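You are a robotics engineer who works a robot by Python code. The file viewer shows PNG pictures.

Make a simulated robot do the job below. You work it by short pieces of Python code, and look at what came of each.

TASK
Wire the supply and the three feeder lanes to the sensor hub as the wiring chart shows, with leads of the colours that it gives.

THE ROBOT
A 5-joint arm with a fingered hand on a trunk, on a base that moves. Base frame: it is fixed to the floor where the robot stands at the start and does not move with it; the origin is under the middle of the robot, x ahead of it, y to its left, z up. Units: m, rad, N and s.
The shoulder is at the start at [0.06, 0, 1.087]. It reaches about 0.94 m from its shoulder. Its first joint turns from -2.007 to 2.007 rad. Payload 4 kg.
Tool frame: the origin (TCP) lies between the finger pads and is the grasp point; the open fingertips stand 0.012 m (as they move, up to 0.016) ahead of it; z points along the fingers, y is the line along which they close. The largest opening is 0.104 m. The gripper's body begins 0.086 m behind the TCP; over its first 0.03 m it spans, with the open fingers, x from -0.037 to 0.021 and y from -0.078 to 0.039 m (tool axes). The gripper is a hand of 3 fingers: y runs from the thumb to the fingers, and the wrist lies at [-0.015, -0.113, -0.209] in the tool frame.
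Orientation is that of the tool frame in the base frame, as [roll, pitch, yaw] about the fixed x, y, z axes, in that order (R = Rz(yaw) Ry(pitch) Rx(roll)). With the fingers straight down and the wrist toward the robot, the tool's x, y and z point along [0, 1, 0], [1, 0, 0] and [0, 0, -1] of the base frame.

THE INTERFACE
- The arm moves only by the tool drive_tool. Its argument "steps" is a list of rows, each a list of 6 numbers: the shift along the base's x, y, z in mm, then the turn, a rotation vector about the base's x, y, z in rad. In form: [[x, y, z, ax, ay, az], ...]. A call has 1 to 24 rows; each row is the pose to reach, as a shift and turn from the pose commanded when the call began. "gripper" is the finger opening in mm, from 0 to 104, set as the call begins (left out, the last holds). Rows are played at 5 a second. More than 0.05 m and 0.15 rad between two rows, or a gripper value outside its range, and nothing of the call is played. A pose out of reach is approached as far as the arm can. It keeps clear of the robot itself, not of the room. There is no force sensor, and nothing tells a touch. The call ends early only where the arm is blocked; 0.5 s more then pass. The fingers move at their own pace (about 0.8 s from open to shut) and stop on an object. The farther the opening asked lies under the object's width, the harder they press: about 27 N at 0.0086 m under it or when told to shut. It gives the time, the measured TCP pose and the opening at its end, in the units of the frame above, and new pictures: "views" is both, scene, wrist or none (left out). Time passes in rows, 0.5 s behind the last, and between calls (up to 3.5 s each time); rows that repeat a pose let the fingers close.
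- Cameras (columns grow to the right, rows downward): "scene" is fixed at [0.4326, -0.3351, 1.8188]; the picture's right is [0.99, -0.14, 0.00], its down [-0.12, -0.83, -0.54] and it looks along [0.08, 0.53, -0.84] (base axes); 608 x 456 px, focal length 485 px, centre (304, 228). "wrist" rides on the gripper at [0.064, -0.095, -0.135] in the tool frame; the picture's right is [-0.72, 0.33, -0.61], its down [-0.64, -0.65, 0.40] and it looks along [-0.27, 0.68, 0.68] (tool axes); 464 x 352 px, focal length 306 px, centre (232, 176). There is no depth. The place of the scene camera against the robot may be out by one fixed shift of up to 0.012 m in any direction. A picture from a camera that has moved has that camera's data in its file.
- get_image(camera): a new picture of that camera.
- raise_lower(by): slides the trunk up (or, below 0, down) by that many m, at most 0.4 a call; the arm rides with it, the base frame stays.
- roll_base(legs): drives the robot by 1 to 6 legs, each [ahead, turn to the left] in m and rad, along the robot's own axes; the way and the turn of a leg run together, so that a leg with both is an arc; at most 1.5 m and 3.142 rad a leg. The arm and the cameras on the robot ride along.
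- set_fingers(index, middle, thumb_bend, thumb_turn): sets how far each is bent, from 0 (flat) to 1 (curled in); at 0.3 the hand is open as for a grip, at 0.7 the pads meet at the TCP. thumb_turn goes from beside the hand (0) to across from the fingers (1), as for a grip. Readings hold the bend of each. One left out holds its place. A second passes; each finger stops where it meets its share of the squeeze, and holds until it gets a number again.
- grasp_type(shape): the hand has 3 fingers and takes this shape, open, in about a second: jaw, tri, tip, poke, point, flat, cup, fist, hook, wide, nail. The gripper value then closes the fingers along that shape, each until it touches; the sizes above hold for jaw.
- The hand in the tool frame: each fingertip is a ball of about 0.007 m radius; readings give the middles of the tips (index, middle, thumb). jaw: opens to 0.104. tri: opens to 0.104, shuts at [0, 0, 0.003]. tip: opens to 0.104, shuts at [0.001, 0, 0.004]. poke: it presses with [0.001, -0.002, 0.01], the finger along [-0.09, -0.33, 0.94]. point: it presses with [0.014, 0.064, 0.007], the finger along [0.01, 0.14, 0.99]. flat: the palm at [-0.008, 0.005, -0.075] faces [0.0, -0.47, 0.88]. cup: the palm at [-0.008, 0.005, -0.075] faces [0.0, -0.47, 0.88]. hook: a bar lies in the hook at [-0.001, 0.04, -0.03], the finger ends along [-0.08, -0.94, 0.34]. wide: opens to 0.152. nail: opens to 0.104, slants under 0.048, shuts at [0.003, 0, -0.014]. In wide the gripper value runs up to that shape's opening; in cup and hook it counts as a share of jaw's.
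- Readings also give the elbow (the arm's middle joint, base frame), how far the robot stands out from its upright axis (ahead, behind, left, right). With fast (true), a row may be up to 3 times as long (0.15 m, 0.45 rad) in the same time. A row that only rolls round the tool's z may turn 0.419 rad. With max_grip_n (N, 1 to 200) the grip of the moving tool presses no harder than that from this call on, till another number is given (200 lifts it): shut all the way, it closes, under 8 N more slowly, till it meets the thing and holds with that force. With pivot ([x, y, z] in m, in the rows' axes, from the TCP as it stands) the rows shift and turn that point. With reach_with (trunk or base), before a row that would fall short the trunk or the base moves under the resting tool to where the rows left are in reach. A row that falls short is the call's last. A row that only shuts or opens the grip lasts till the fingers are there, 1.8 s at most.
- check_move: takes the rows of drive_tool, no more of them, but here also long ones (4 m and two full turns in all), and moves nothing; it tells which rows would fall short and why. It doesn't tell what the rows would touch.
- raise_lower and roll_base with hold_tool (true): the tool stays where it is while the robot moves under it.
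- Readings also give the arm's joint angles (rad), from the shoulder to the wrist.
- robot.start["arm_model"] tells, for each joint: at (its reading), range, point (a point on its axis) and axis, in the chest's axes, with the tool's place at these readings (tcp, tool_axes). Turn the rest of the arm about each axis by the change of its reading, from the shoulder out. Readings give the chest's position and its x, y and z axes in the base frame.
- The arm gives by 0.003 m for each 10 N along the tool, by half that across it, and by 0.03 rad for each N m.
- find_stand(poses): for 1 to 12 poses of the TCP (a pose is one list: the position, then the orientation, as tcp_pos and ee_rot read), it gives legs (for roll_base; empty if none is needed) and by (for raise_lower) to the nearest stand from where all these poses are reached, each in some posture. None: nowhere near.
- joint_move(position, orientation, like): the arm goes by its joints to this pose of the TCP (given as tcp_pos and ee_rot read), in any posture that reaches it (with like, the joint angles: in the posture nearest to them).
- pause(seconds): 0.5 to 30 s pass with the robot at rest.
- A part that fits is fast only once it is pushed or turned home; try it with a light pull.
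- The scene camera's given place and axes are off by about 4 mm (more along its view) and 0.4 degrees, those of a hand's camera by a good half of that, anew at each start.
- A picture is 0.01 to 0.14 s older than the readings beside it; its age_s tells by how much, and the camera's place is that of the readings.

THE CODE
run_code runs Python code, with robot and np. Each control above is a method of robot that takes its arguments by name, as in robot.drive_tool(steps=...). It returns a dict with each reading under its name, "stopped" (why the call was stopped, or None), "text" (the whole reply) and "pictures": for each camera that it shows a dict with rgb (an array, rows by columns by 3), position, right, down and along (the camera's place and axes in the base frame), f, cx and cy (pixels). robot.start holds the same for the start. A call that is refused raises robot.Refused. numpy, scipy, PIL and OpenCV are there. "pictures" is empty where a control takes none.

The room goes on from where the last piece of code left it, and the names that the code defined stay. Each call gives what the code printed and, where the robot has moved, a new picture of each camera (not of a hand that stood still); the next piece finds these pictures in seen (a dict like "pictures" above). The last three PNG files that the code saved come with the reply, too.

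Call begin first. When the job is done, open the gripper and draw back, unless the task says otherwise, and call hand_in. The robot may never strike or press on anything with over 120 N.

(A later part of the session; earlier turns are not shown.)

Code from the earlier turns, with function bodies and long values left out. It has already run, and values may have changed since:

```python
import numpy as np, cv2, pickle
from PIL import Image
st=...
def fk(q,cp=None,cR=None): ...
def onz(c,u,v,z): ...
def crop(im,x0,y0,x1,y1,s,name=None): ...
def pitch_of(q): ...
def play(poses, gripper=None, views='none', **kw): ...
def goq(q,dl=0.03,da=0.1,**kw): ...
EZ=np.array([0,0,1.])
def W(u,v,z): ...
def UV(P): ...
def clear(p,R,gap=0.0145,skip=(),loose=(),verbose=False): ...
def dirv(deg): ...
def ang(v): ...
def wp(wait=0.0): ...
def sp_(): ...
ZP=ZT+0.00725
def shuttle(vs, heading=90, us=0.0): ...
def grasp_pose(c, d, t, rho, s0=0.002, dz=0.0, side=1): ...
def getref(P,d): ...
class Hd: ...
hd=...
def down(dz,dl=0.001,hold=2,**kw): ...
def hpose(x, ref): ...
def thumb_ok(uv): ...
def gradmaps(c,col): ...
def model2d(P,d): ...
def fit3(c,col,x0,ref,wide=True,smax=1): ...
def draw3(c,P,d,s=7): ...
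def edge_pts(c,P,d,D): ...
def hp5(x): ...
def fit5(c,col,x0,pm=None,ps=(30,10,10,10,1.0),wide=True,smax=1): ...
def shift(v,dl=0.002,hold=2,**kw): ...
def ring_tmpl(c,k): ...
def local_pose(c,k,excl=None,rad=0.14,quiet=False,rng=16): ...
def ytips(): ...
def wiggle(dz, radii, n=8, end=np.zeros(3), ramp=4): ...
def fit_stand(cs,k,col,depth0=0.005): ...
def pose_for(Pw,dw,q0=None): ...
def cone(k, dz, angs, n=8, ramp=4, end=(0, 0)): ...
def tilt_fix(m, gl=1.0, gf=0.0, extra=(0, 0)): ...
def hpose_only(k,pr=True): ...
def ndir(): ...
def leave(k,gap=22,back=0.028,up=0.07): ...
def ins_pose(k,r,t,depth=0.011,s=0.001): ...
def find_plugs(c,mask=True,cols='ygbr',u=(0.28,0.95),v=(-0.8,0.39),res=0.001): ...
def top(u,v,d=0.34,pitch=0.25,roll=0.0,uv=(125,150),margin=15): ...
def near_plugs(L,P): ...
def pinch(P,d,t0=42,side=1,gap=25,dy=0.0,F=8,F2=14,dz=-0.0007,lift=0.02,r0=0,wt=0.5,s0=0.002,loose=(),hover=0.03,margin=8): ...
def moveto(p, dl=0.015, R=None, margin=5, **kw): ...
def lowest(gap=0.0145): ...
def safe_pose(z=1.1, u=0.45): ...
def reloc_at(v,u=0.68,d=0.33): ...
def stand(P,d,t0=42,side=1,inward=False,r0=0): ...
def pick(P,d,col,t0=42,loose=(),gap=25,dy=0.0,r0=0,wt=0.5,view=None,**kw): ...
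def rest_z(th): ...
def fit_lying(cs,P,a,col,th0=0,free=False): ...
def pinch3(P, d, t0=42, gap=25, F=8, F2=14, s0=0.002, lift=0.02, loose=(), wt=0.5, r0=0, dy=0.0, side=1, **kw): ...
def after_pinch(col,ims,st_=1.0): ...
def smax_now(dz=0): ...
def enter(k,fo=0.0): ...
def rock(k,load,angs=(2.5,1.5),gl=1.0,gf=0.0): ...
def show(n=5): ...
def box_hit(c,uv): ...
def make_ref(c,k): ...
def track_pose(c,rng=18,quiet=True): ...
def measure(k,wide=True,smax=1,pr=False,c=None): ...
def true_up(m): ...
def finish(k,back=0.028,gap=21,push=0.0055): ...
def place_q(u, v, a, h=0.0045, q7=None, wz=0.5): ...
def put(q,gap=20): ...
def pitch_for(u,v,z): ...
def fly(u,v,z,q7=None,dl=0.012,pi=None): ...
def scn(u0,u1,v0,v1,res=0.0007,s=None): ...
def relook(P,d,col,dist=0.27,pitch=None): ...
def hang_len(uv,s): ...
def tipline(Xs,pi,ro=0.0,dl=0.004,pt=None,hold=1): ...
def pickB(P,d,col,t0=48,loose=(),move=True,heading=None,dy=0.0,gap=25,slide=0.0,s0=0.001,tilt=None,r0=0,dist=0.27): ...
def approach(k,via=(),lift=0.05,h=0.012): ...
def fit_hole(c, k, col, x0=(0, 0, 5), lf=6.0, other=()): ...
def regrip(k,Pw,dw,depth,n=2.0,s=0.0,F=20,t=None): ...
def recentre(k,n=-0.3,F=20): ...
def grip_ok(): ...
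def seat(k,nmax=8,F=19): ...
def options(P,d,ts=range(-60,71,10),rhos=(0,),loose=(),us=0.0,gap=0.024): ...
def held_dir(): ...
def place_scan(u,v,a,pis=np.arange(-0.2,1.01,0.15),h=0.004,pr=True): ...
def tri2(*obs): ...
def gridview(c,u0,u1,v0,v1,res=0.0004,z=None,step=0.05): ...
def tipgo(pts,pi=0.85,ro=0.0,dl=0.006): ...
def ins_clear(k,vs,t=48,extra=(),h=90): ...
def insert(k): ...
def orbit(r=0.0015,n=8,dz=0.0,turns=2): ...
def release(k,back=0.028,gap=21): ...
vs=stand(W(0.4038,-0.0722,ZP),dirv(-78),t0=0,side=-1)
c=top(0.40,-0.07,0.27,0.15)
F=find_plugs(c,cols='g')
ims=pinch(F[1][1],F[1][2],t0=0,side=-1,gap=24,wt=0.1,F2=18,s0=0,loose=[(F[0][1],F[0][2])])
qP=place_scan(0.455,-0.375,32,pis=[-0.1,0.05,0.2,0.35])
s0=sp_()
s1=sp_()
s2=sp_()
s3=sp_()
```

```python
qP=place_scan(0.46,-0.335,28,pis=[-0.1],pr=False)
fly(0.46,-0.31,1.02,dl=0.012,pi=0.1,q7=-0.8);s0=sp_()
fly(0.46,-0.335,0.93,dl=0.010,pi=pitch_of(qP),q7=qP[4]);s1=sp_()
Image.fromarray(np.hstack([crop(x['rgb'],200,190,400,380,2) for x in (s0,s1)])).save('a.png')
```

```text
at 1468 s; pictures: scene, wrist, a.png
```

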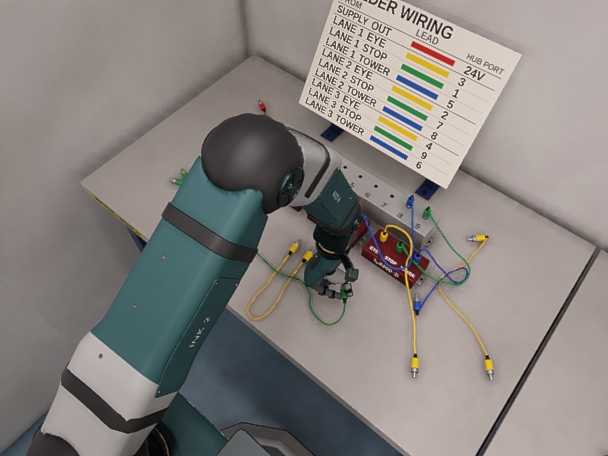

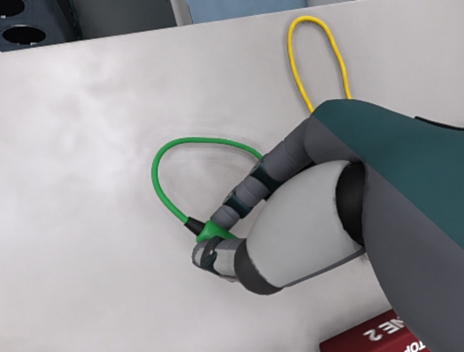

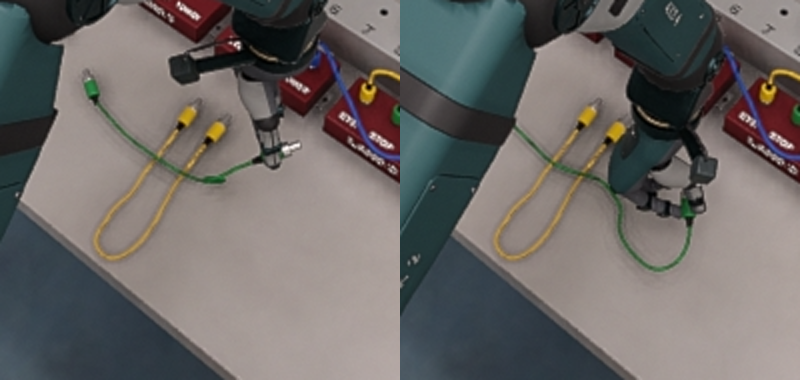

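```python
qP=place_scan(0.465,-0.325,44,pis=[-0.1],pr=True)
put(qP)
c=top(0.45,-0.22,0.40,0.2,uv=(140,150));F=find_plugs(c,cols='gy')
```

```text
pi -0.10 q7 -2.35 ang 50 tilt 4 centre up 13.6 plug gap 12.4 [(4.0, 'tips', 'table'), (9.4, 'fing', 'table')]
0 g U 0.4536 V -0.0513 ang 32.3 err 0.12
1 y U 0.5470 V -0.6408 ang -144.4 err 0.13
2 y U 0.4530 V -0.5276 ang 14.1 err 0.21
3 y U 0.5076 V -0.2037 ang 2.7 err 0.12
4 y U 0.5024 V -0.1661 ang 6.5 err 0.12
at 1479 s; pictures: scene, wrist
```

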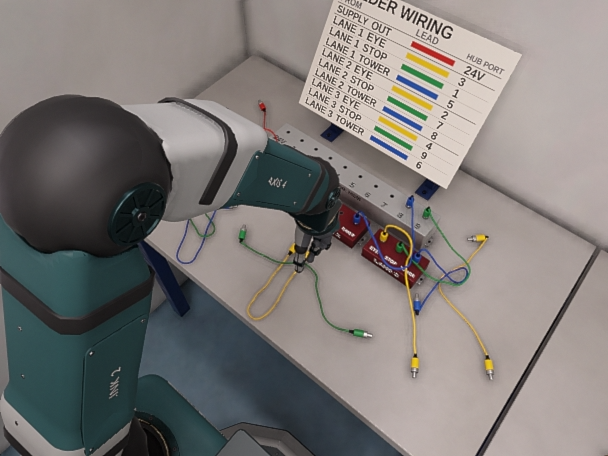

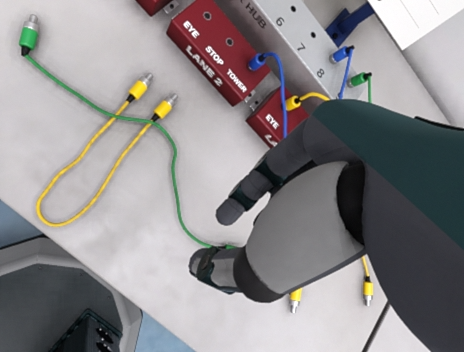

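```python
hd.rv=-0.05
pickB(F[0][1],F[0][2],'g',t0=50)
```

```text
r -12 stand 0.006
shoulder [0.0009 0.0062 1.2856] heading 89.8
reloc holes [['H0', 'H1', 'H2', 'H3', 'H4', '1E', '1S', '1T']] shift UV [ 0.2042 -0.1299 -2.0919] rot [-2.1986  1.6971  1.8318] cost 4.8
relook U 0.4519 V -0.0512 ang 33.8 tilt -1.8 err 0.12
two views [ 0.3  0.3 -0.8] ang 34.2 tilt -3.8 err 0.14
t,rho [46.3  0.8] q [ 1.78  1.28  2.19 -1.32  1.04] e 0.0000 [(-0.8, 'tips', 'table'), (8.9, 'fing', 'table'), (10.7, 'thumb', 'table')]
closed gap 9.5 held up 2.9 2.6 [ 0.0009  0.0103  0.0042  0.0014 -0.013   0.0024]
lifted gap 8.6 [ 0.0009  0.0103  0.0042  0.0005 -0.0121  0.0038]
in hand [47.1 -2.9 -0.1 -2.1  0.6] sc 19 prior t 46.3 y 0.4
at 1498 s; pictures: scene, wrist, a.png
```

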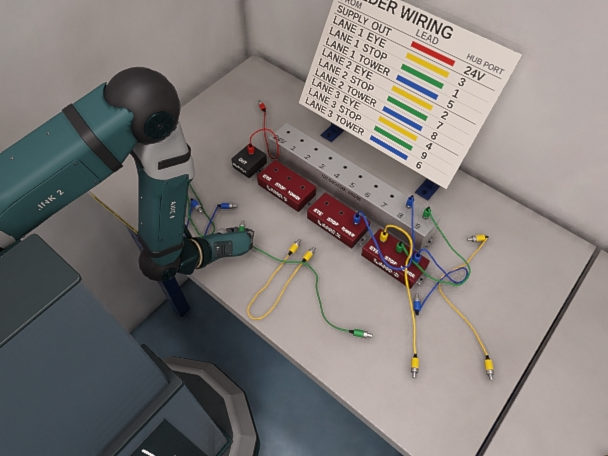

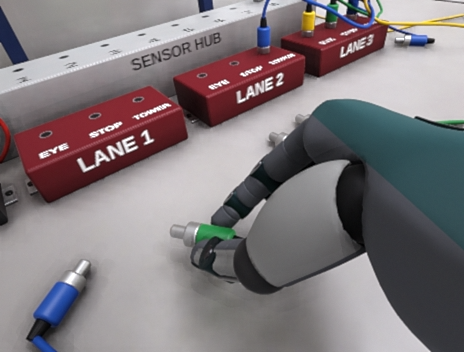

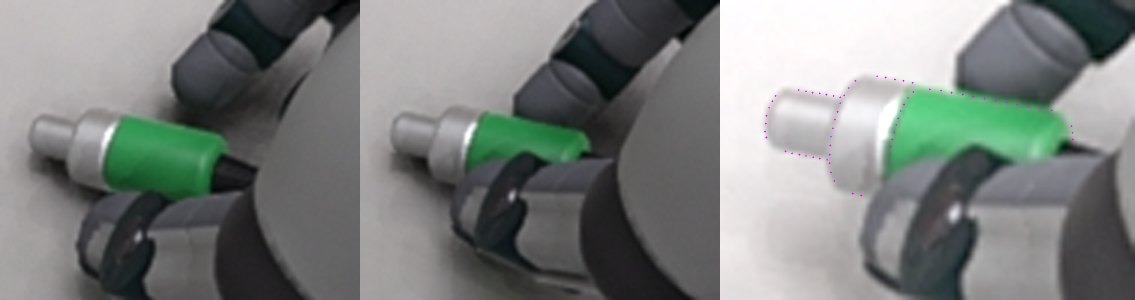

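```python
fly(0.48,-0.13,1.04,dl=0.012,pi=0.8)
shuttle(-0.19,90);print(UV(st.Cp))
fly(0.50,-0.34,1.18,dl=0.012,pi=0.6);fly(0.52,-0.33,1.30,dl=0.008,pi=0.6)
fly(0.53,-0.10,1.30,dl=0.012,pi=0.6);shuttle(-0.40,90);fly(0.53,-0.07,1.29,dl=0.012,pi=0.7);robot.pause(seconds=2)
print(UV(st.Cp),st.gap)
```

```text
shoulder [-0.0002 -0.1877  1.2861] heading 89.6
[ 0.4799 -0.3254  1.0416]
shoulder [-0.0014 -0.4008  1.2858] heading 90.1
[ 0.53 -0.07  1.29] 0.0095
at 1525 s; pictures: scene, wrist
```

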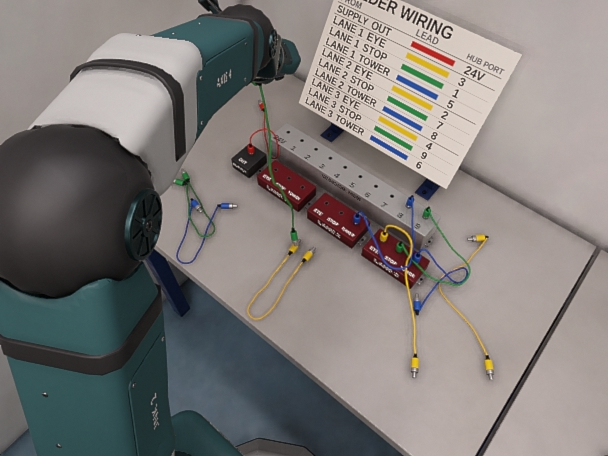

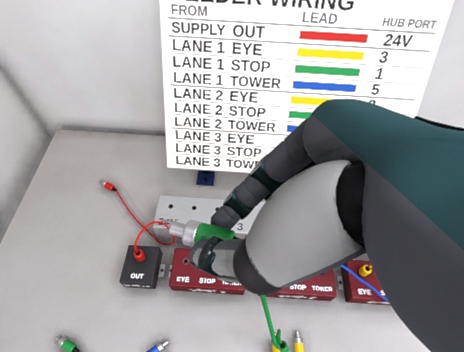

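```python
s=sp_();c=wp()
print(UV(tri2((s,(295,238)),(c,(276,346)))))
for z in (0.89,0.91,0.93):
    print(z,UV(onz(s,(295,238),z)),UV(onz(c,(276,346),z)))
```

```text
[ 0.5129 -0.1608  0.8958]
Traceback (most recent call last):
  File "code167", line 4, in <module>
    print(z,UV(onz(s,(295,238),z)),UV(onz(c,(276,346),z)))
               ~~~^^^^^^^^^^^^^^^
TypeError: onz() missing 1 required positional argument: 'z'
at 1528 s; pictures: none, as the robot has not moved
```

```python
fly(0.53,-0.07,1.32,dl=0.008,pi=0.75);fly(0.54,0.05,1.32,dl=0.010,pi=0.9);robot.pause(seconds=2.0);s0=sp_()
fly(0.54,0.05,1.28,dl=0.006,pi=0.85);s1=sp_()
fly(0.49,-0.10,1.24,dl=0.010,pi=0.8);s2=sp_()
fly(0.46,-0.22,1.15,dl=0.012,pi=0.8);s3=sp_()
Image.fromarray(np.hstack([crop(x['rgb'],200,150,360,350,2) for x in (s0,s1,s2,s3)])).save('a.png')
```

```text
at 1550 s; pictures: scene, wrist, a.png
```

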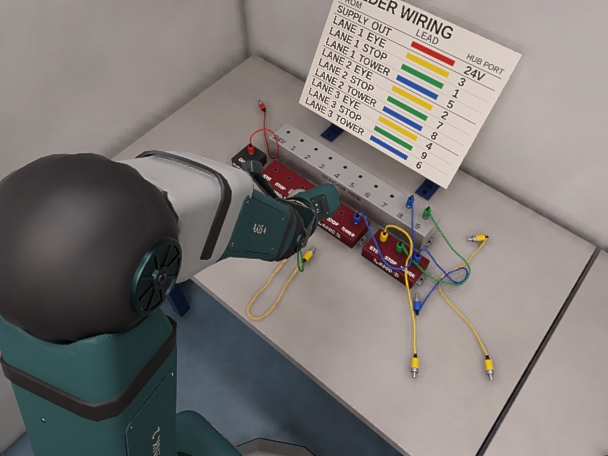

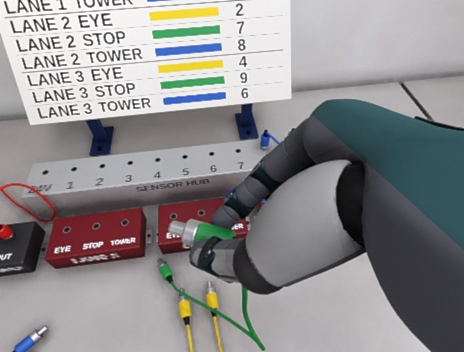

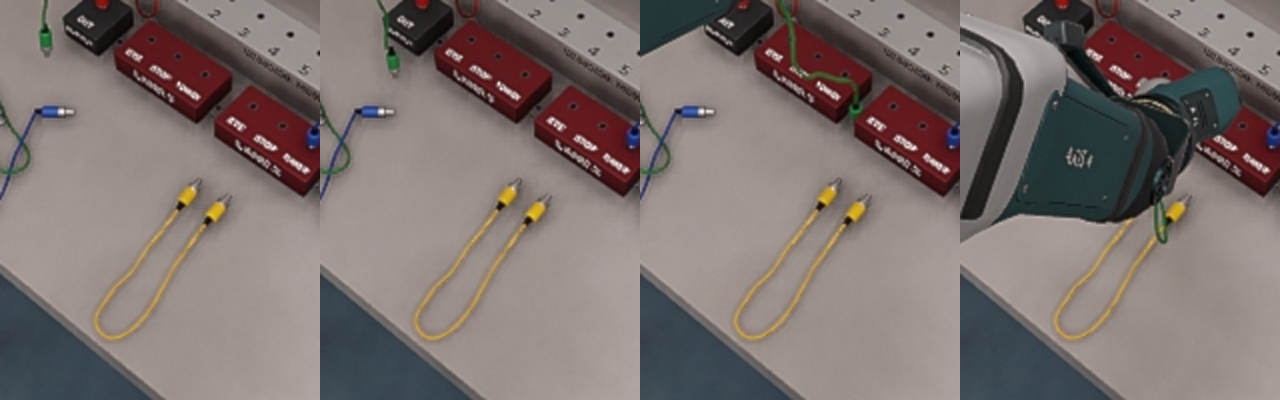

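```python
c=wp(0.5);F=find_plugs(c,cols='gy');Image.fromarray(gridview(c,0.45,0.65,-0.28,-0.02)).save('a.png')
g=[f for f in F if f[0]=='g'][0];Y=[(W(0.5076,-0.2037,ZP),dirv(3)),(W(0.5024,-0.1661,ZP),dirv(6))]
for t in (36,48,55):
    p,R=grasp_pose(g[1],g[2],t,0,s0=0.001,dz=-0.0007);print(t,clear(p,R,0.024,loose=Y))
```

```text
0 g U 0.5592 V -0.1389 ang 25.5 err 0.13
1 y U 0.5093 V -0.2015 ang 2.2 err 0.15
2 y U 0.5035 V -0.1641 ang 7.0 err 0.13
36 [(-0.7, 'tips', 'table'), (9.6, 'fing', 'table'), (9.9, 'mid', 'loose1'), (13.2, 'thumb', 'table'), (15.3, 'tips', 'L2')]
48 [(-0.7, 'tips', 'table'), (1.9, 'mid', 'loose1'), (8.1, 'fing', 'table'), (10.5, 'thumb', 'table'), (10.9, 'mid', 'loose0')]
55 [(-2.7, 'mid', 'loose1'), (-0.7, 'tips', 'table'), (5.6, 'mid', 'loose0'), (6.9, 'fing', 'table'), (8.3, 'mid', 'table')]
at 1550 s; pictures: scene, wrist, a.png
```

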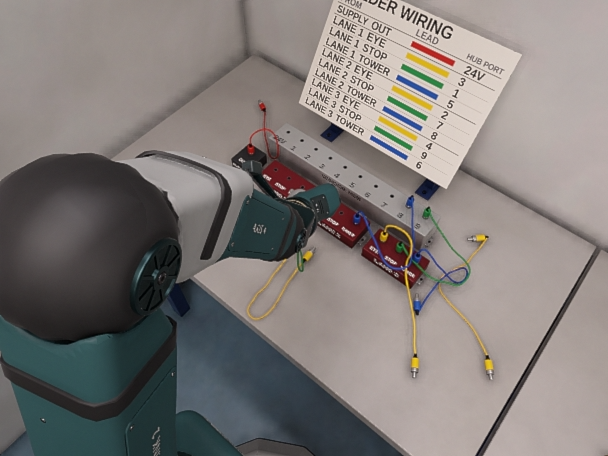

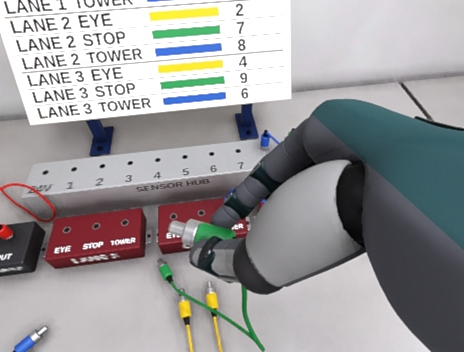

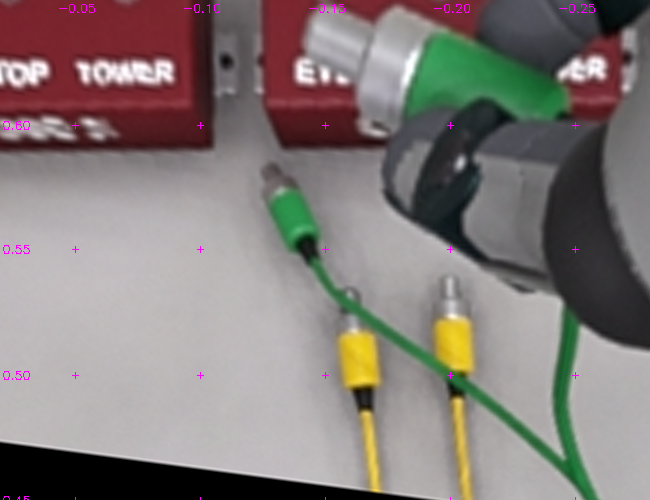

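```python
fly(0.53,-0.15,1.22,dl=0.010,pi=0.7);fly(0.55,-0.125,1.285,dl=0.005,pi=0.7);s0=sp_()
fly(0.525,-0.025,1.285,dl=0.006,pi=0.75);s1=sp_();c=wp();robot.pause(seconds=0.5);s2=sp_()
Image.fromarray(np.hstack([crop(x['rgb'],200,150,360,350,2) for x in (s0,s1,s2)])).save('a.png')
```

```text
at 1563 s; pictures: scene, wrist, a.png
```

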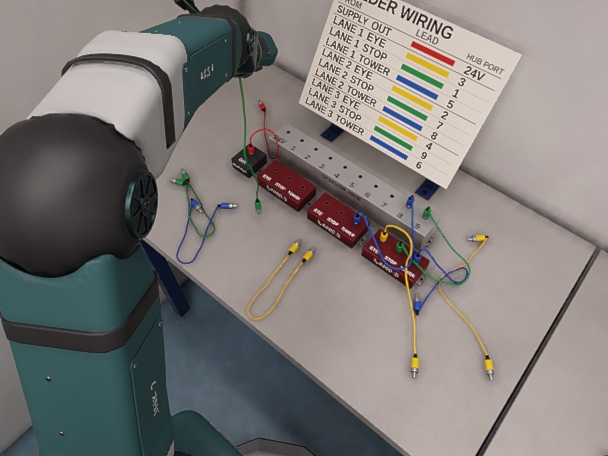

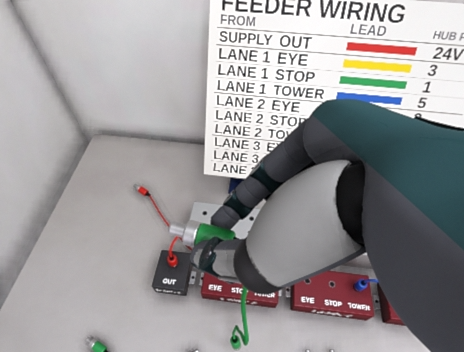

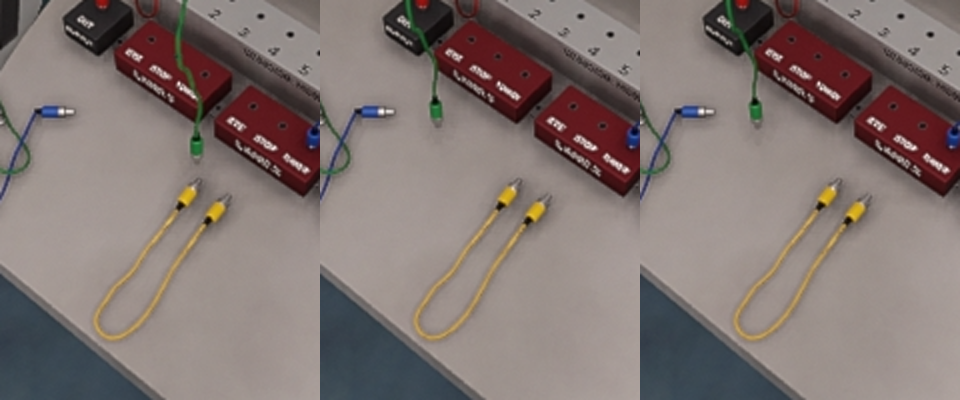

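```python
fly(0.525,-0.025,1.25,dl=0.005,pi=0.7);s0=sp_()
fly(0.485,-0.12,1.22,dl=0.008,pi=0.7);s1=sp_()
fly(0.45,-0.23,1.14,dl=0.010,pi=0.8);c1=wp()
fly(0.445,-0.32,1.0,dl=0.010,pi=0.9);c=wp(0.5);F=find_plugs(c,cols='g')
Image.fromarray(np.hstack([crop(x['rgb'],200,150,360,326,2) for x in (s0,s1)]+[c1['rgb']])).save('a.png')
```

```text
0 g U 0.5393 V -0.3259 ang 62.9 err 0.35
at 1576 s; pictures: scene, wrist, a.png
```

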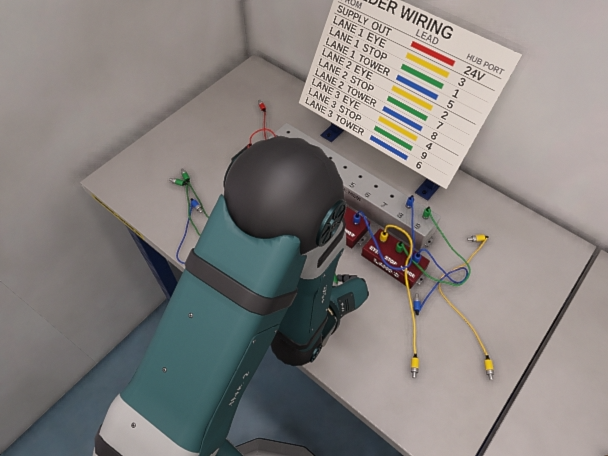

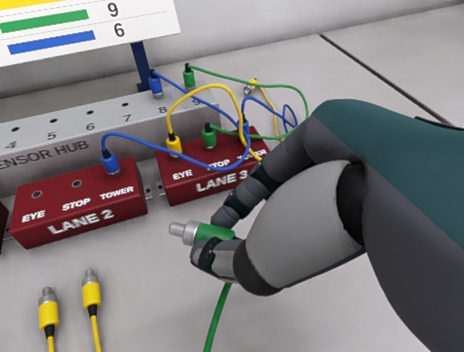

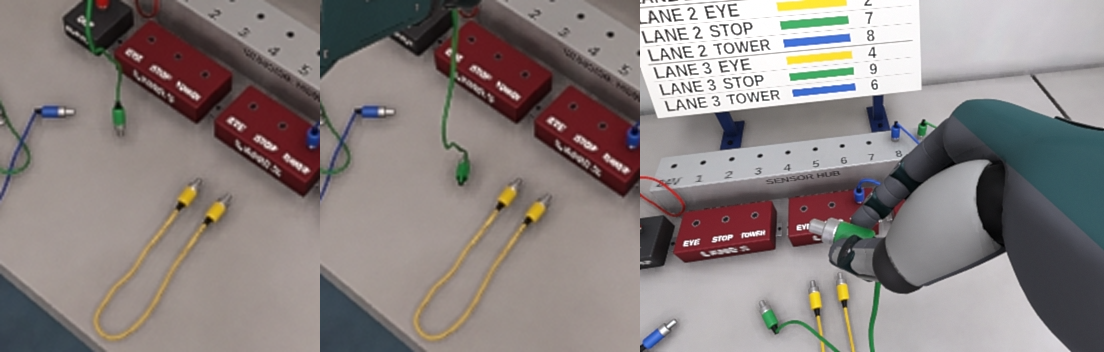

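```python
hd.dt=hd.d.copy()
qP=place_scan(0.465,-0.35,36,pis=[0.7,0.8,0.9,1.0,1.1],h=0.002);print(np.round(qP,2))
fly(0.46,-0.345,0.93,dl=0.010,pi=pitch_of(qP),q7=qP[4])
put(qP);hd.dt=None
c=top(0.46,-0.2,0.42,0.2,uv=(140,130));F=find_plugs(c,cols='g')
```

```text
pi 0.70 q7 1.50 ang 33 tilt 1 centre up 9.4 plug gap 9.2 [(2.0, 'tips', 'table'), (6.4, 'fing', 'table')]
pi 0.80 q7 1.50 ang 33 tilt -4 centre up 8.6 plug gap 10.0 [(2.0, 'tips', 'table'), (5.9, 'mid', 'table')]
pi 0.90 q7 1.50 ang 33 tilt -9 centre up 7.7 plug gap 9.9 [(2.0, 'tips', 'table'), (4.0, 'mid', 'table')]
pi 1.00 q7 1.50 ang 34 tilt -14 centre up 6.8 plug gap 7.3 [(2.0, 'mid', 'table'), (2.0, 'tips', 'table')]
pi 1.10 q7 1.55 ang 33 tilt -20 centre up 10.0 plug gap 8.4 [(2.0, 'mid', 'table'), (5.6, 'tips', 'table')]
[ 1.54  1.3   2.16 -1.32  1.5 ]
0 g U 0.4648 V -0.3502 ang 45.7 err 0.13
1 g U 0.4862 V -0.1050 ang 28.1 err 0.12
at 1589 s; pictures: scene, wrist
```

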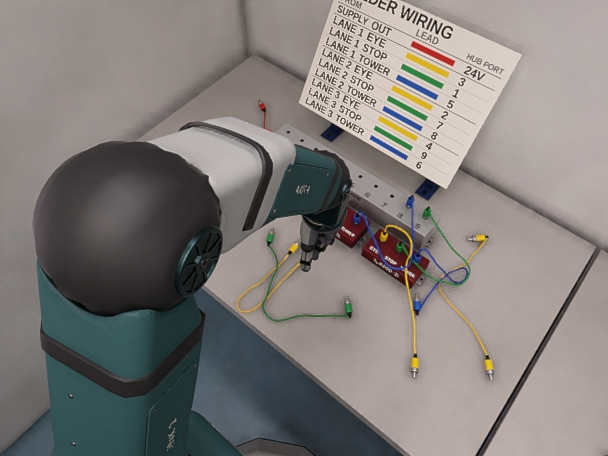

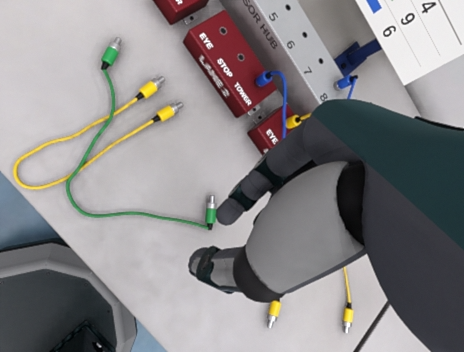

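```python
G2=F[0];hd.rv=-0.1
pickB(F[1][1],F[1][2],'g',loose=Y)
```

```text
r -17 stand -0.002
shoulder [ 0.024  -0.0001  1.2851] heading 67.3
reloc holes [['H2', 'H3', 'H4', 'H5', 'H6', '1E', '1S', '1T', '2E']] shift UV [ 0.0627 -0.701  -0.3768] rot [ 0.5133 -0.4842  0.3184] cost 1.5
relook U 0.4875 V -0.1066 ang 29.6 tilt -8.4 err 0.11
two views [-0.5 -0.3  0.5] ang 29.5 tilt -4.0 err 0.14
t,rho [44.9  0.7] q [ 1.48  1.25  2.15 -1.23  1.02] e 0.0000 [(-0.8, 'tips', 'table'), (9.0, 'fing', 'table'), (11.1, 'thumb', 'table')]
closed gap 8.8 held up 1.5 0.7 [ 0.0009  0.0097  0.0036  0.0019 -0.013   0.0022]
lifted gap 8.5 [ 0.0027  0.0105  0.0038  0.0022 -0.0131  0.0036]
in hand [46.1 -1.8 -0.2 -3.1  0.2] sc 20 prior t 44.9 y 0.0
at 1611 s; pictures: scene, wrist, a.png
```

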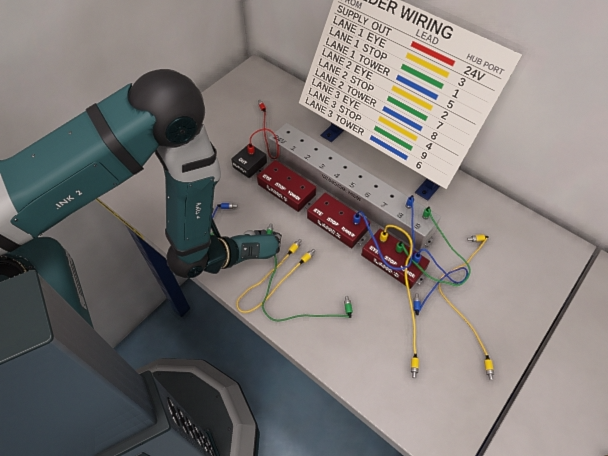

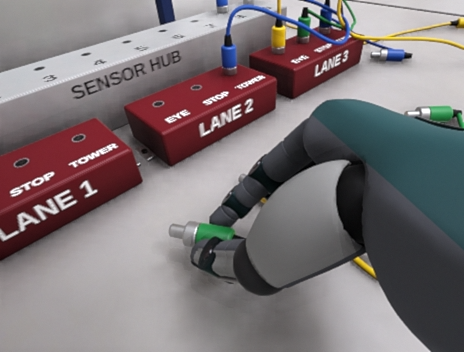

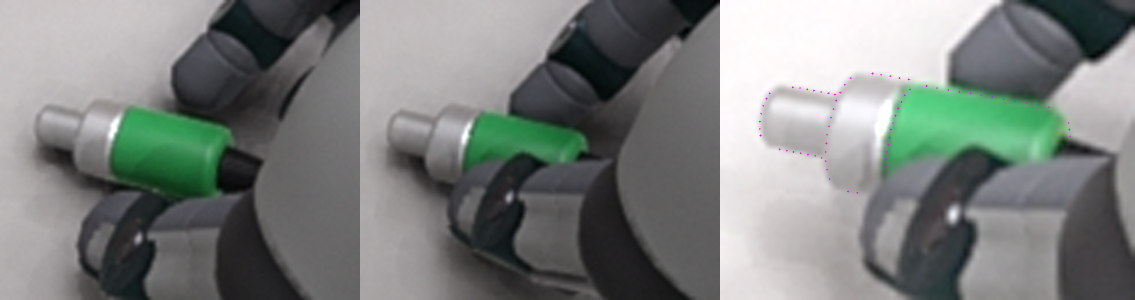

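```python
m=approach('2S',lift=0.09)
assert hd.sc>12 and m['c']['nh']>=2 and np.hypot(*m['e'][:2])<0.005
ok=insert('2S')
```

```text
holes [('2E', [0.1, 1.3]), ('2S', [0.1, 1.1])] dUV [ 0.1  0.7 -0.1] rot [ 0.3  0.1 -0. ]
x [47.  -2.3 -0.5  1.5  0.2] sc 20 nh 2| fwd 1.8 left 2.0 up 11.66 | lean 3.3 3.3 | held -0.1
x [47.3 -2.5 -0.7  2.   0.2] sc 22 nh 2| fwd 0.6 left 0.6 up 3.20 | lean 0.5 0.2 | held -0.3
x [46.4 -2.2 -0.1 -1.5 -0. ] sc 23 nh 2| fwd -1.3 left -1.5 up 2.58 | lean -2.1 -2.2 | held -0.1
x [47.  -2.2 -0.1 -3.9  0.2] sc 24 nh 2| fwd -0.6 left -1.5 up 1.13 | lean -2.9 -4.5 | held -0.4
x [46.  -1.9 -0.1 -4.4  0. ] sc 22 nh 2| fwd -1.3 left -0.4 up 2.05 | lean -4.1 -4.5 | held 0.2
x [46.9 -2.2 -0.  -5.   0.1] sc 20 nh 30| fwd 0.0 left -0.2 up -1.05 | lean -3.6 -5.4 | held 0.5
x [47.1 -2.3  0.4 -4.4  0.2] sc 19 nh 30| fwd 0.6 left -0.0 up -1.85 | lean -3.0 -5.0 | held 0.8
true up -1.19 load 0.5 gap 0.0082
x [46.9 -2.7  0.8 -4.6 -0. ] sc 14 nh 30| fwd 0.0 left -0.2 up -4.57 | lean -3.5 0.2 | held 0.2
   true up -4.07 load -0.0 nh 30
in hole: top leans fwd 8.2 left 0.0 depth 5.0 off -0.1 sc 26
x [47.6  0.4  0.6 -0.9 -0. ] sc 23 nh 30| fwd -0.7 left -0.4 up -4.69 | lean -7.6 -1.2 | held -0.2
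x [47.8  0.3  0.7 -0.4  0.1] sc 20 nh 30| fwd -0.9 left -0.3 up -4.45 | lean 0.3 -0.6 | held -0.0
x [47.6  0.1  1.7 -2.6 -0.1] sc 15 nh 30| fwd -1.0 left -0.2 up -6.06 | lean -1.2 -1.5 | held 2.2
   true up -6.31 load 2.4 nh 30
x [47.8 -0.1  2.4 -3.4 -0.1] sc 13 nh 30| fwd -0.8 left -0.0 up -7.02 | lean -1.2 -0.9 | held 3.2
   true up -7.18 load 3.4 nh 30
x [47.7 -0.1  2.5 -3.9 -0. ] sc 13 nh 30| fwd -0.8 left 0.0 up -8.30 | lean -1.7 0.1 | held 3.3
   true up -8.39 load 3.5 nh 30
x [47.5 -0.   2.4 -3.3 -0.2] sc 17 nh 30| fwd -0.7 left 0.4 up -10.15 | lean -1.5 0.6 | held 3.1
   true up -10.25 load 3.3 nh 30
seat True
x [47.6 -0.1  3.1 -3.8 -0.1] sc 11 nh 30| fwd -1.4 left 0.1 up -10.78 | lean -1.6 0.1 | held 4.0
x [47.5  0.4  1.4 -5.5 -0.1] sc 15 nh 30| fwd -2.5 left -0.6 up -10.67 | lean -2.5 -1.3 | held -1.4
home -11.12, under pull -11.33 (pull 1.2 mm)
x [47.6  0.3  2.4 -4.4 -0.2] sc 17 nh 30| fwd -1.7 left -0.2 up -11.01 | lean -1.7 -0.5 | held 2.4
finish True
at 1670 s; pictures: scene, wrist, a.png
```

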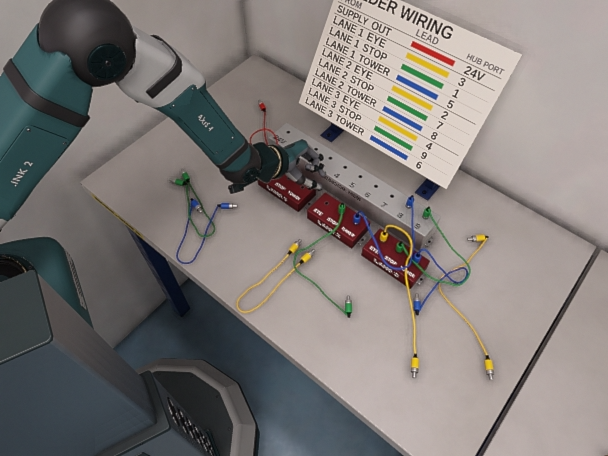

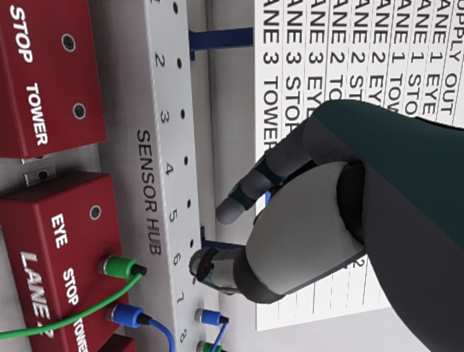

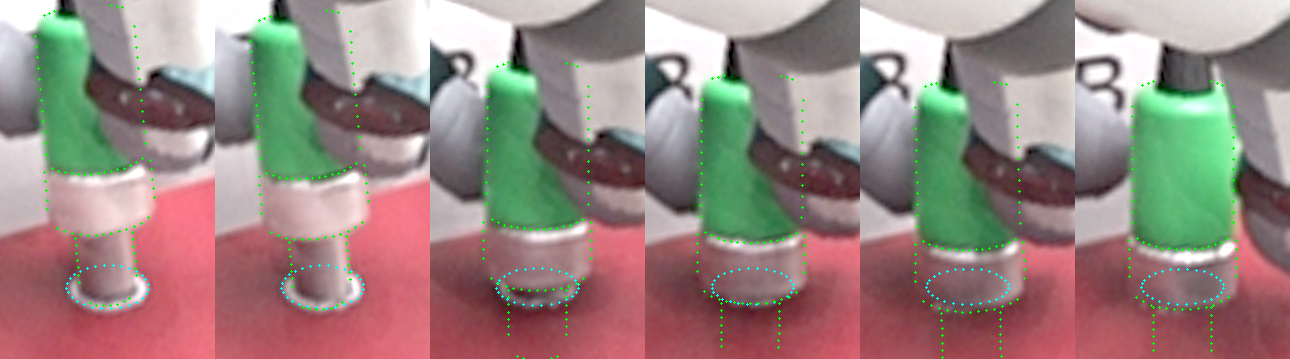

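```python
src='''
def spot(u,v,col,d=0.30,pitch=None):
    c=top(u,v,d,max(0.15,pitch_for(u,v,0.97)+0.1) if pitch is None else pitch);F=find_plugs(c,cols=col)
    f=min(F,key=lambda f:np.linalg.norm(f[1]-W(u,v,ZP)));hd.F=F;hd.ct=c;return f[1],f[2]
'''
open('lib42.py','w').write(src);exec(src)
safe_pose();shuttle(-0.30,90);reloc_at(-0.15)
P,d=spot(0.465,-0.35,'g');assert 15<ang(d)<80
hd.rv=-0.15;pickB(P,d,'g')
```

```text
shoulder [ 0.0009 -0.3024  1.2856] heading 90.0
reloc holes [['H3', 'H4', 'H5', 'H6', '1S', '1T', '2E']] shift UV [-1.5448 -1.5332  1.1685] rot [ 0.6857  0.319  -5.2071] cost 3.8
0 g U 0.4641 V -0.3529 ang 36.3 err 0.22
r -9 stand -0.319
shoulder [ 0.0006 -0.3205  1.286 ] heading 90.2
reloc holes [['H3', 'H4', 'H5', 'H6', '1S', '1T', '2E']] shift UV [-0.5801  0.8978  0.5256] rot [ 1.3218 -1.6319  1.8889] cost 2.0
relook U 0.4642 V -0.3514 ang 38.4 tilt -0.5 err 0.19
two views [-0.3 -0.1  1.9] ang 38.5 tilt -2.0 err 0.24
using top view
t,rho [44.8  0.7] q [ 1.73  1.25  2.17 -1.26  1.02] e 0.0000 [(-0.8, 'tips', 'table'), (9.1, 'fing', 'table'), (11.1, 'thumb', 'table')]
closed gap 3.3 held up 1.4 2.0 [ 0.0007  0.0086  0.0059  0.0025 -0.0155  0.0038]
lifted gap 1.8 [ 0.0012  0.0097  0.0051 -0.0004 -0.0137  0.004 ]
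in hand [46.3 -3.8  0.3 -6.4 -0.6] sc 11 prior t 44.8 y -0.7
at 1704 s; pictures: scene, wrist, a.png
```

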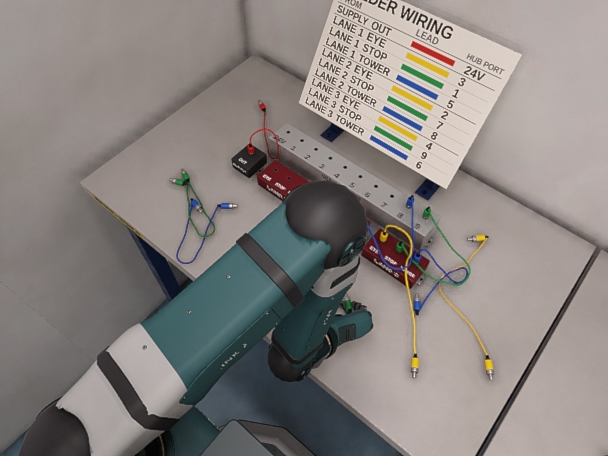

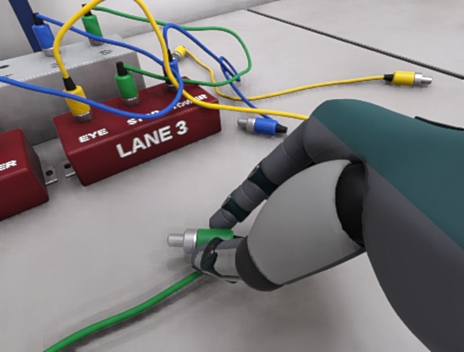

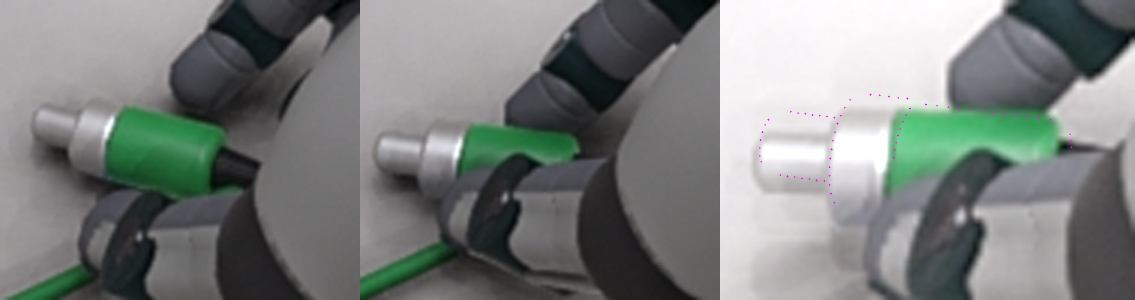

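```python
hd.dt=hd.d.copy()
qP=place_scan(0.485,-0.355,24,pis=[0.8,0.9],h=0.002);print(np.round(qP,2))
p,R=fk(qP);moveto(p+0.008*EZ,dl=0.006,R=(pitch_of(qP),qP[4]),margin=2);goq(qP,dl=0.004);print(st.gap)
play([(st.Cp,st.CR)]*4,gripper=22);moveto(st.Cp+0.07*EZ,dl=0.012,margin=-5);hd.dt=None
P,d=spot(0.485,-0.355,'g',0.27);Image.fromarray(gridview(hd.ct,0.42,0.56,-0.42,-0.24,res=0.0003)).save('a.png')
```

```text
pi 0.80 q7 1.60 ang 22 tilt -9 centre up 9.6 plug gap 11.8 [(2.0, 'tips', 'table'), (3.4, 'mid', 'table')]
pi 0.90 q7 1.60 ang 22 tilt -14 centre up 9.6 plug gap 10.1 [(2.0, 'mid', 'table'), (2.8, 'tips', 'table')]
[ 1.72  1.23  2.15 -1.13  1.6 ]
0.0021
0 g U 0.4849 V -0.3518 ang 30.2 err 0.17
at 1714 s; pictures: scene, wrist, a.png
```

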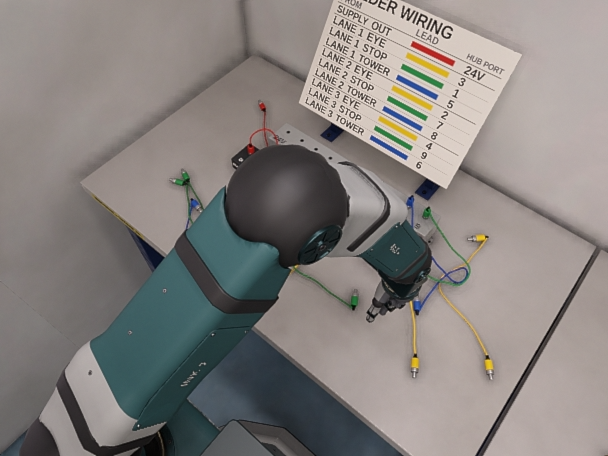

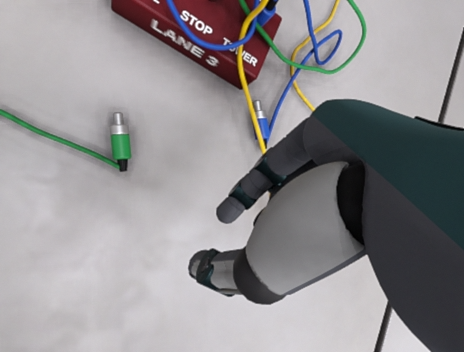

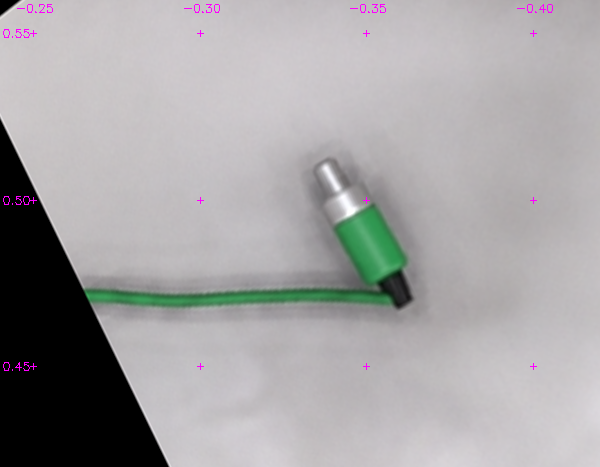

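```python
pickB(P,d,'g',slide=0.009,s0=0.0035,gap=23)
```

```text
r -15 stand -0.266
shoulder [ 0.0222 -0.2673  1.2865] heading 69.5
reloc holes [['H3', 'H4', 'H5', 'H6', '1S', '1T', '2E']] shift UV [-0.4497 -1.0238 -0.7744] rot [-1.1351  1.7116 -1.3087] cost 2.3
relook U 0.4862 V -0.3515 ang 30.0 tilt -1.1 err 0.14
two views [-0.8 -0.4  2.4] ang 30.8 tilt -2.1 err 0.22
using top view
t,rho [48.8 -0.2] q [ 1.48  1.28  2.14 -1.3   1.09] e 0.0000 [(-0.7, 'tips', 'table'), (7.8, 'fing', 'table'), (10.3, 'thumb', 'table')]
closed gap 17.4 held up 1.0 1.2 [ 0.0014  0.0129  0.0034  0.0011 -0.0127  0.0015]
lifted gap 12.9 [ 0.0006  0.0129  0.0046  0.0009 -0.0126  0.0018]
in hand [49.3 -1.4  4.9 -3.1  1.7] sc 17 prior t 48.8 y 1.4
at 1738 s; pictures: scene, wrist, a.png
```

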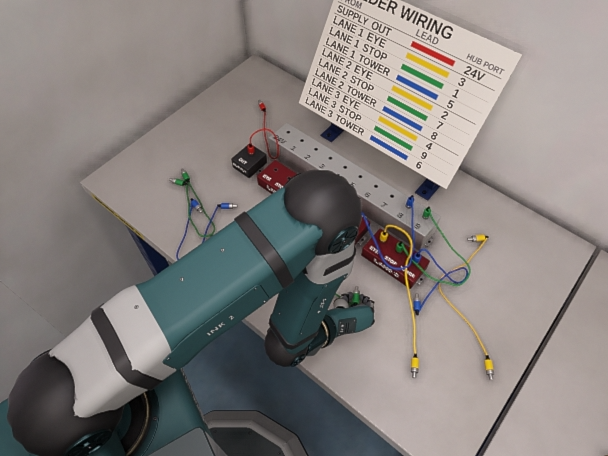

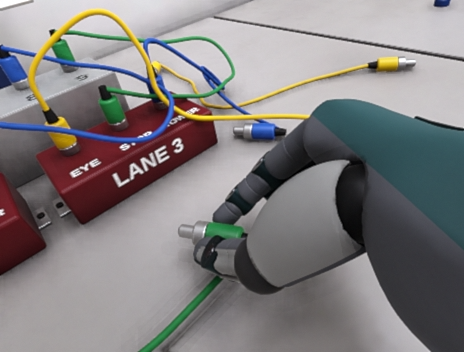

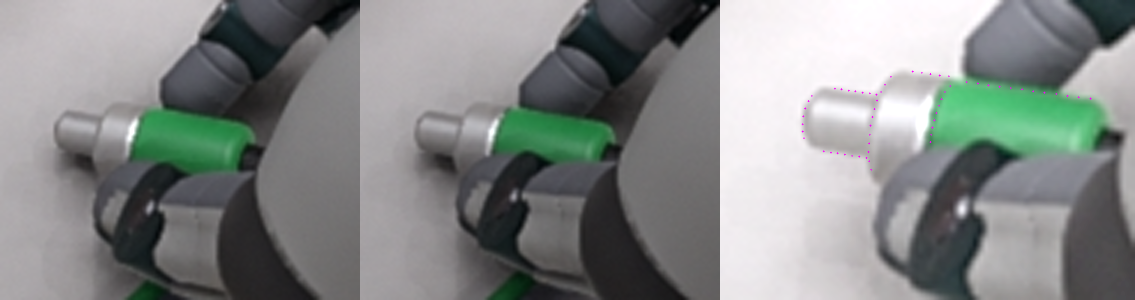

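```python
m=approach('H7',lift=0.11,via=[(0.59,-0.34,1.05)]);show(1)
```

```text
holes [('H5', [-0.1, -1.1]), ('H6', [-0.1, -0.7]), ('H7', [0.0, -0.5])] dUV [ 0.5 -0.4 -0.3] rot [ 0.3 -0.3 -1.3]
x [48.5 -2.3  4.6 -3.5  1.5] sc 17 nh 3| fwd 0.9 left -0.9 up 11.37 | lean -0.8 0.1 | held -0.3
at 1752 s; pictures: scene, wrist, a.png
```

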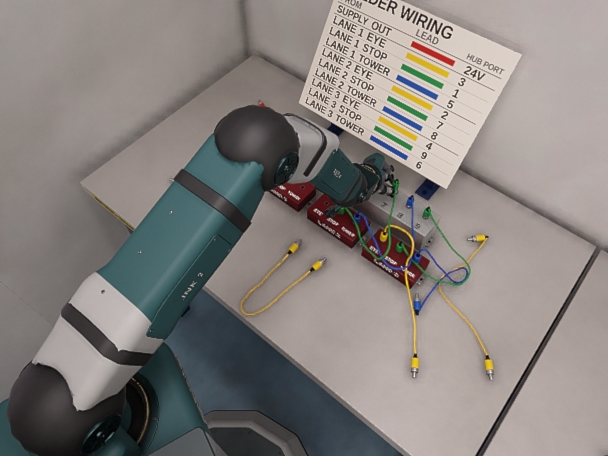

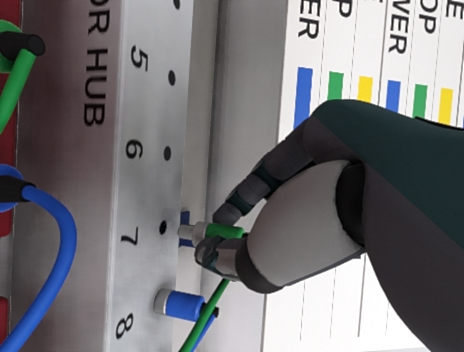

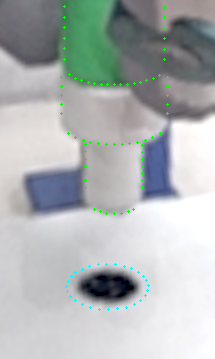

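```python
ok=insert('H7')
```

```text
x [48.4 -2.2  4.5 -3.5  1.6] sc 19 nh 3| fwd -1.5 left 0.2 up 3.38 | lean -0.2 0.1 | held -0.3
x [48.1 -2.1  4.6 -3.7  1.6] sc 18 nh 3| fwd -0.5 left -0.2 up 1.90 | lean -0.5 0.1 | held -0.3
x [48.8 -2.5  5.1 -4.6  1.6] sc 13 nh 30| fwd 0.1 left -0.3 up -0.65 | lean -0.5 -1.1 | held -0.0
x [48.6 -2.5  5.5 -4.1  1.6] sc 12 nh 30| fwd -0.3 left -0.3 up -1.33 | lean -0.3 -0.6 | held 0.4
true up -1.38 load 0.8 gap 0.0084
x [48.6 -2.9  6.3 -4.9  1.6] sc 9 nh 30| fwd 0.2 left -0.4 up -2.50 | lean -0.7 -0.4 | held 0.8
   true up -2.36 load 1.1 nh 30
plug lost from view
seat False
at 1762 s; pictures: scene, wrist, a.png
```

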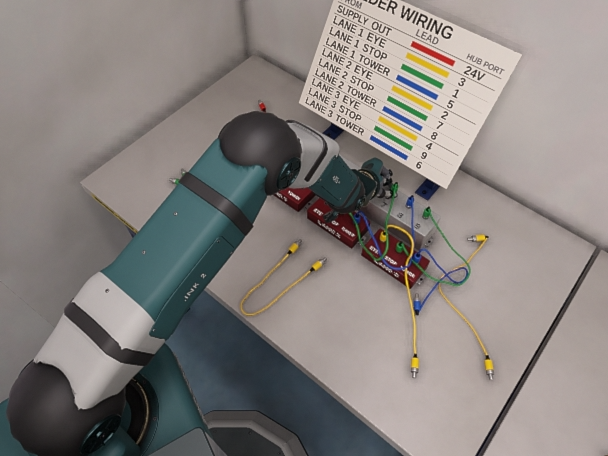

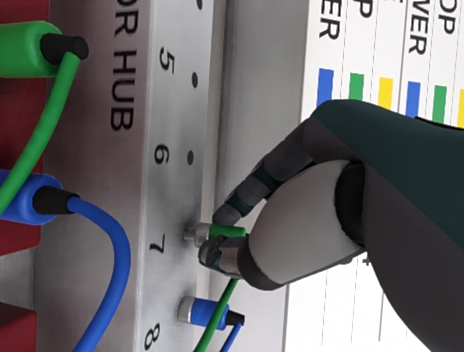

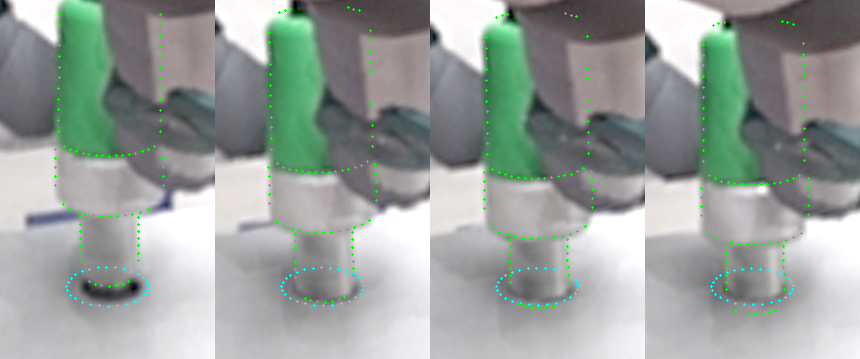

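```python
hd.ims=[]
for i in range(2):
    m=rock('H7',0.002,(2.5,1.5));print(st.gap)
    if true_up(m)<-0.0036 or hd.x[1]<-3.8: break
show(3)
```

```text
x [48.5 -2.9  6.5 -5.7  1.6] sc 9 nh 29| fwd -0.1 left -0.7 up -3.39 | lean -1.1 -0.5 | held 1.5
   true up -3.29 load 1.8 nh 29
0.0066
x [48.6 -2.7  7.  -4.3  1.6] sc 11 nh 29| fwd 0.2 left -0.2 up -3.41 | lean -0.2 1.0 | held 2.2
   true up -3.33 load 2.5 nh 29
0.0066
at 1771 s; pictures: scene, wrist, a.png
```

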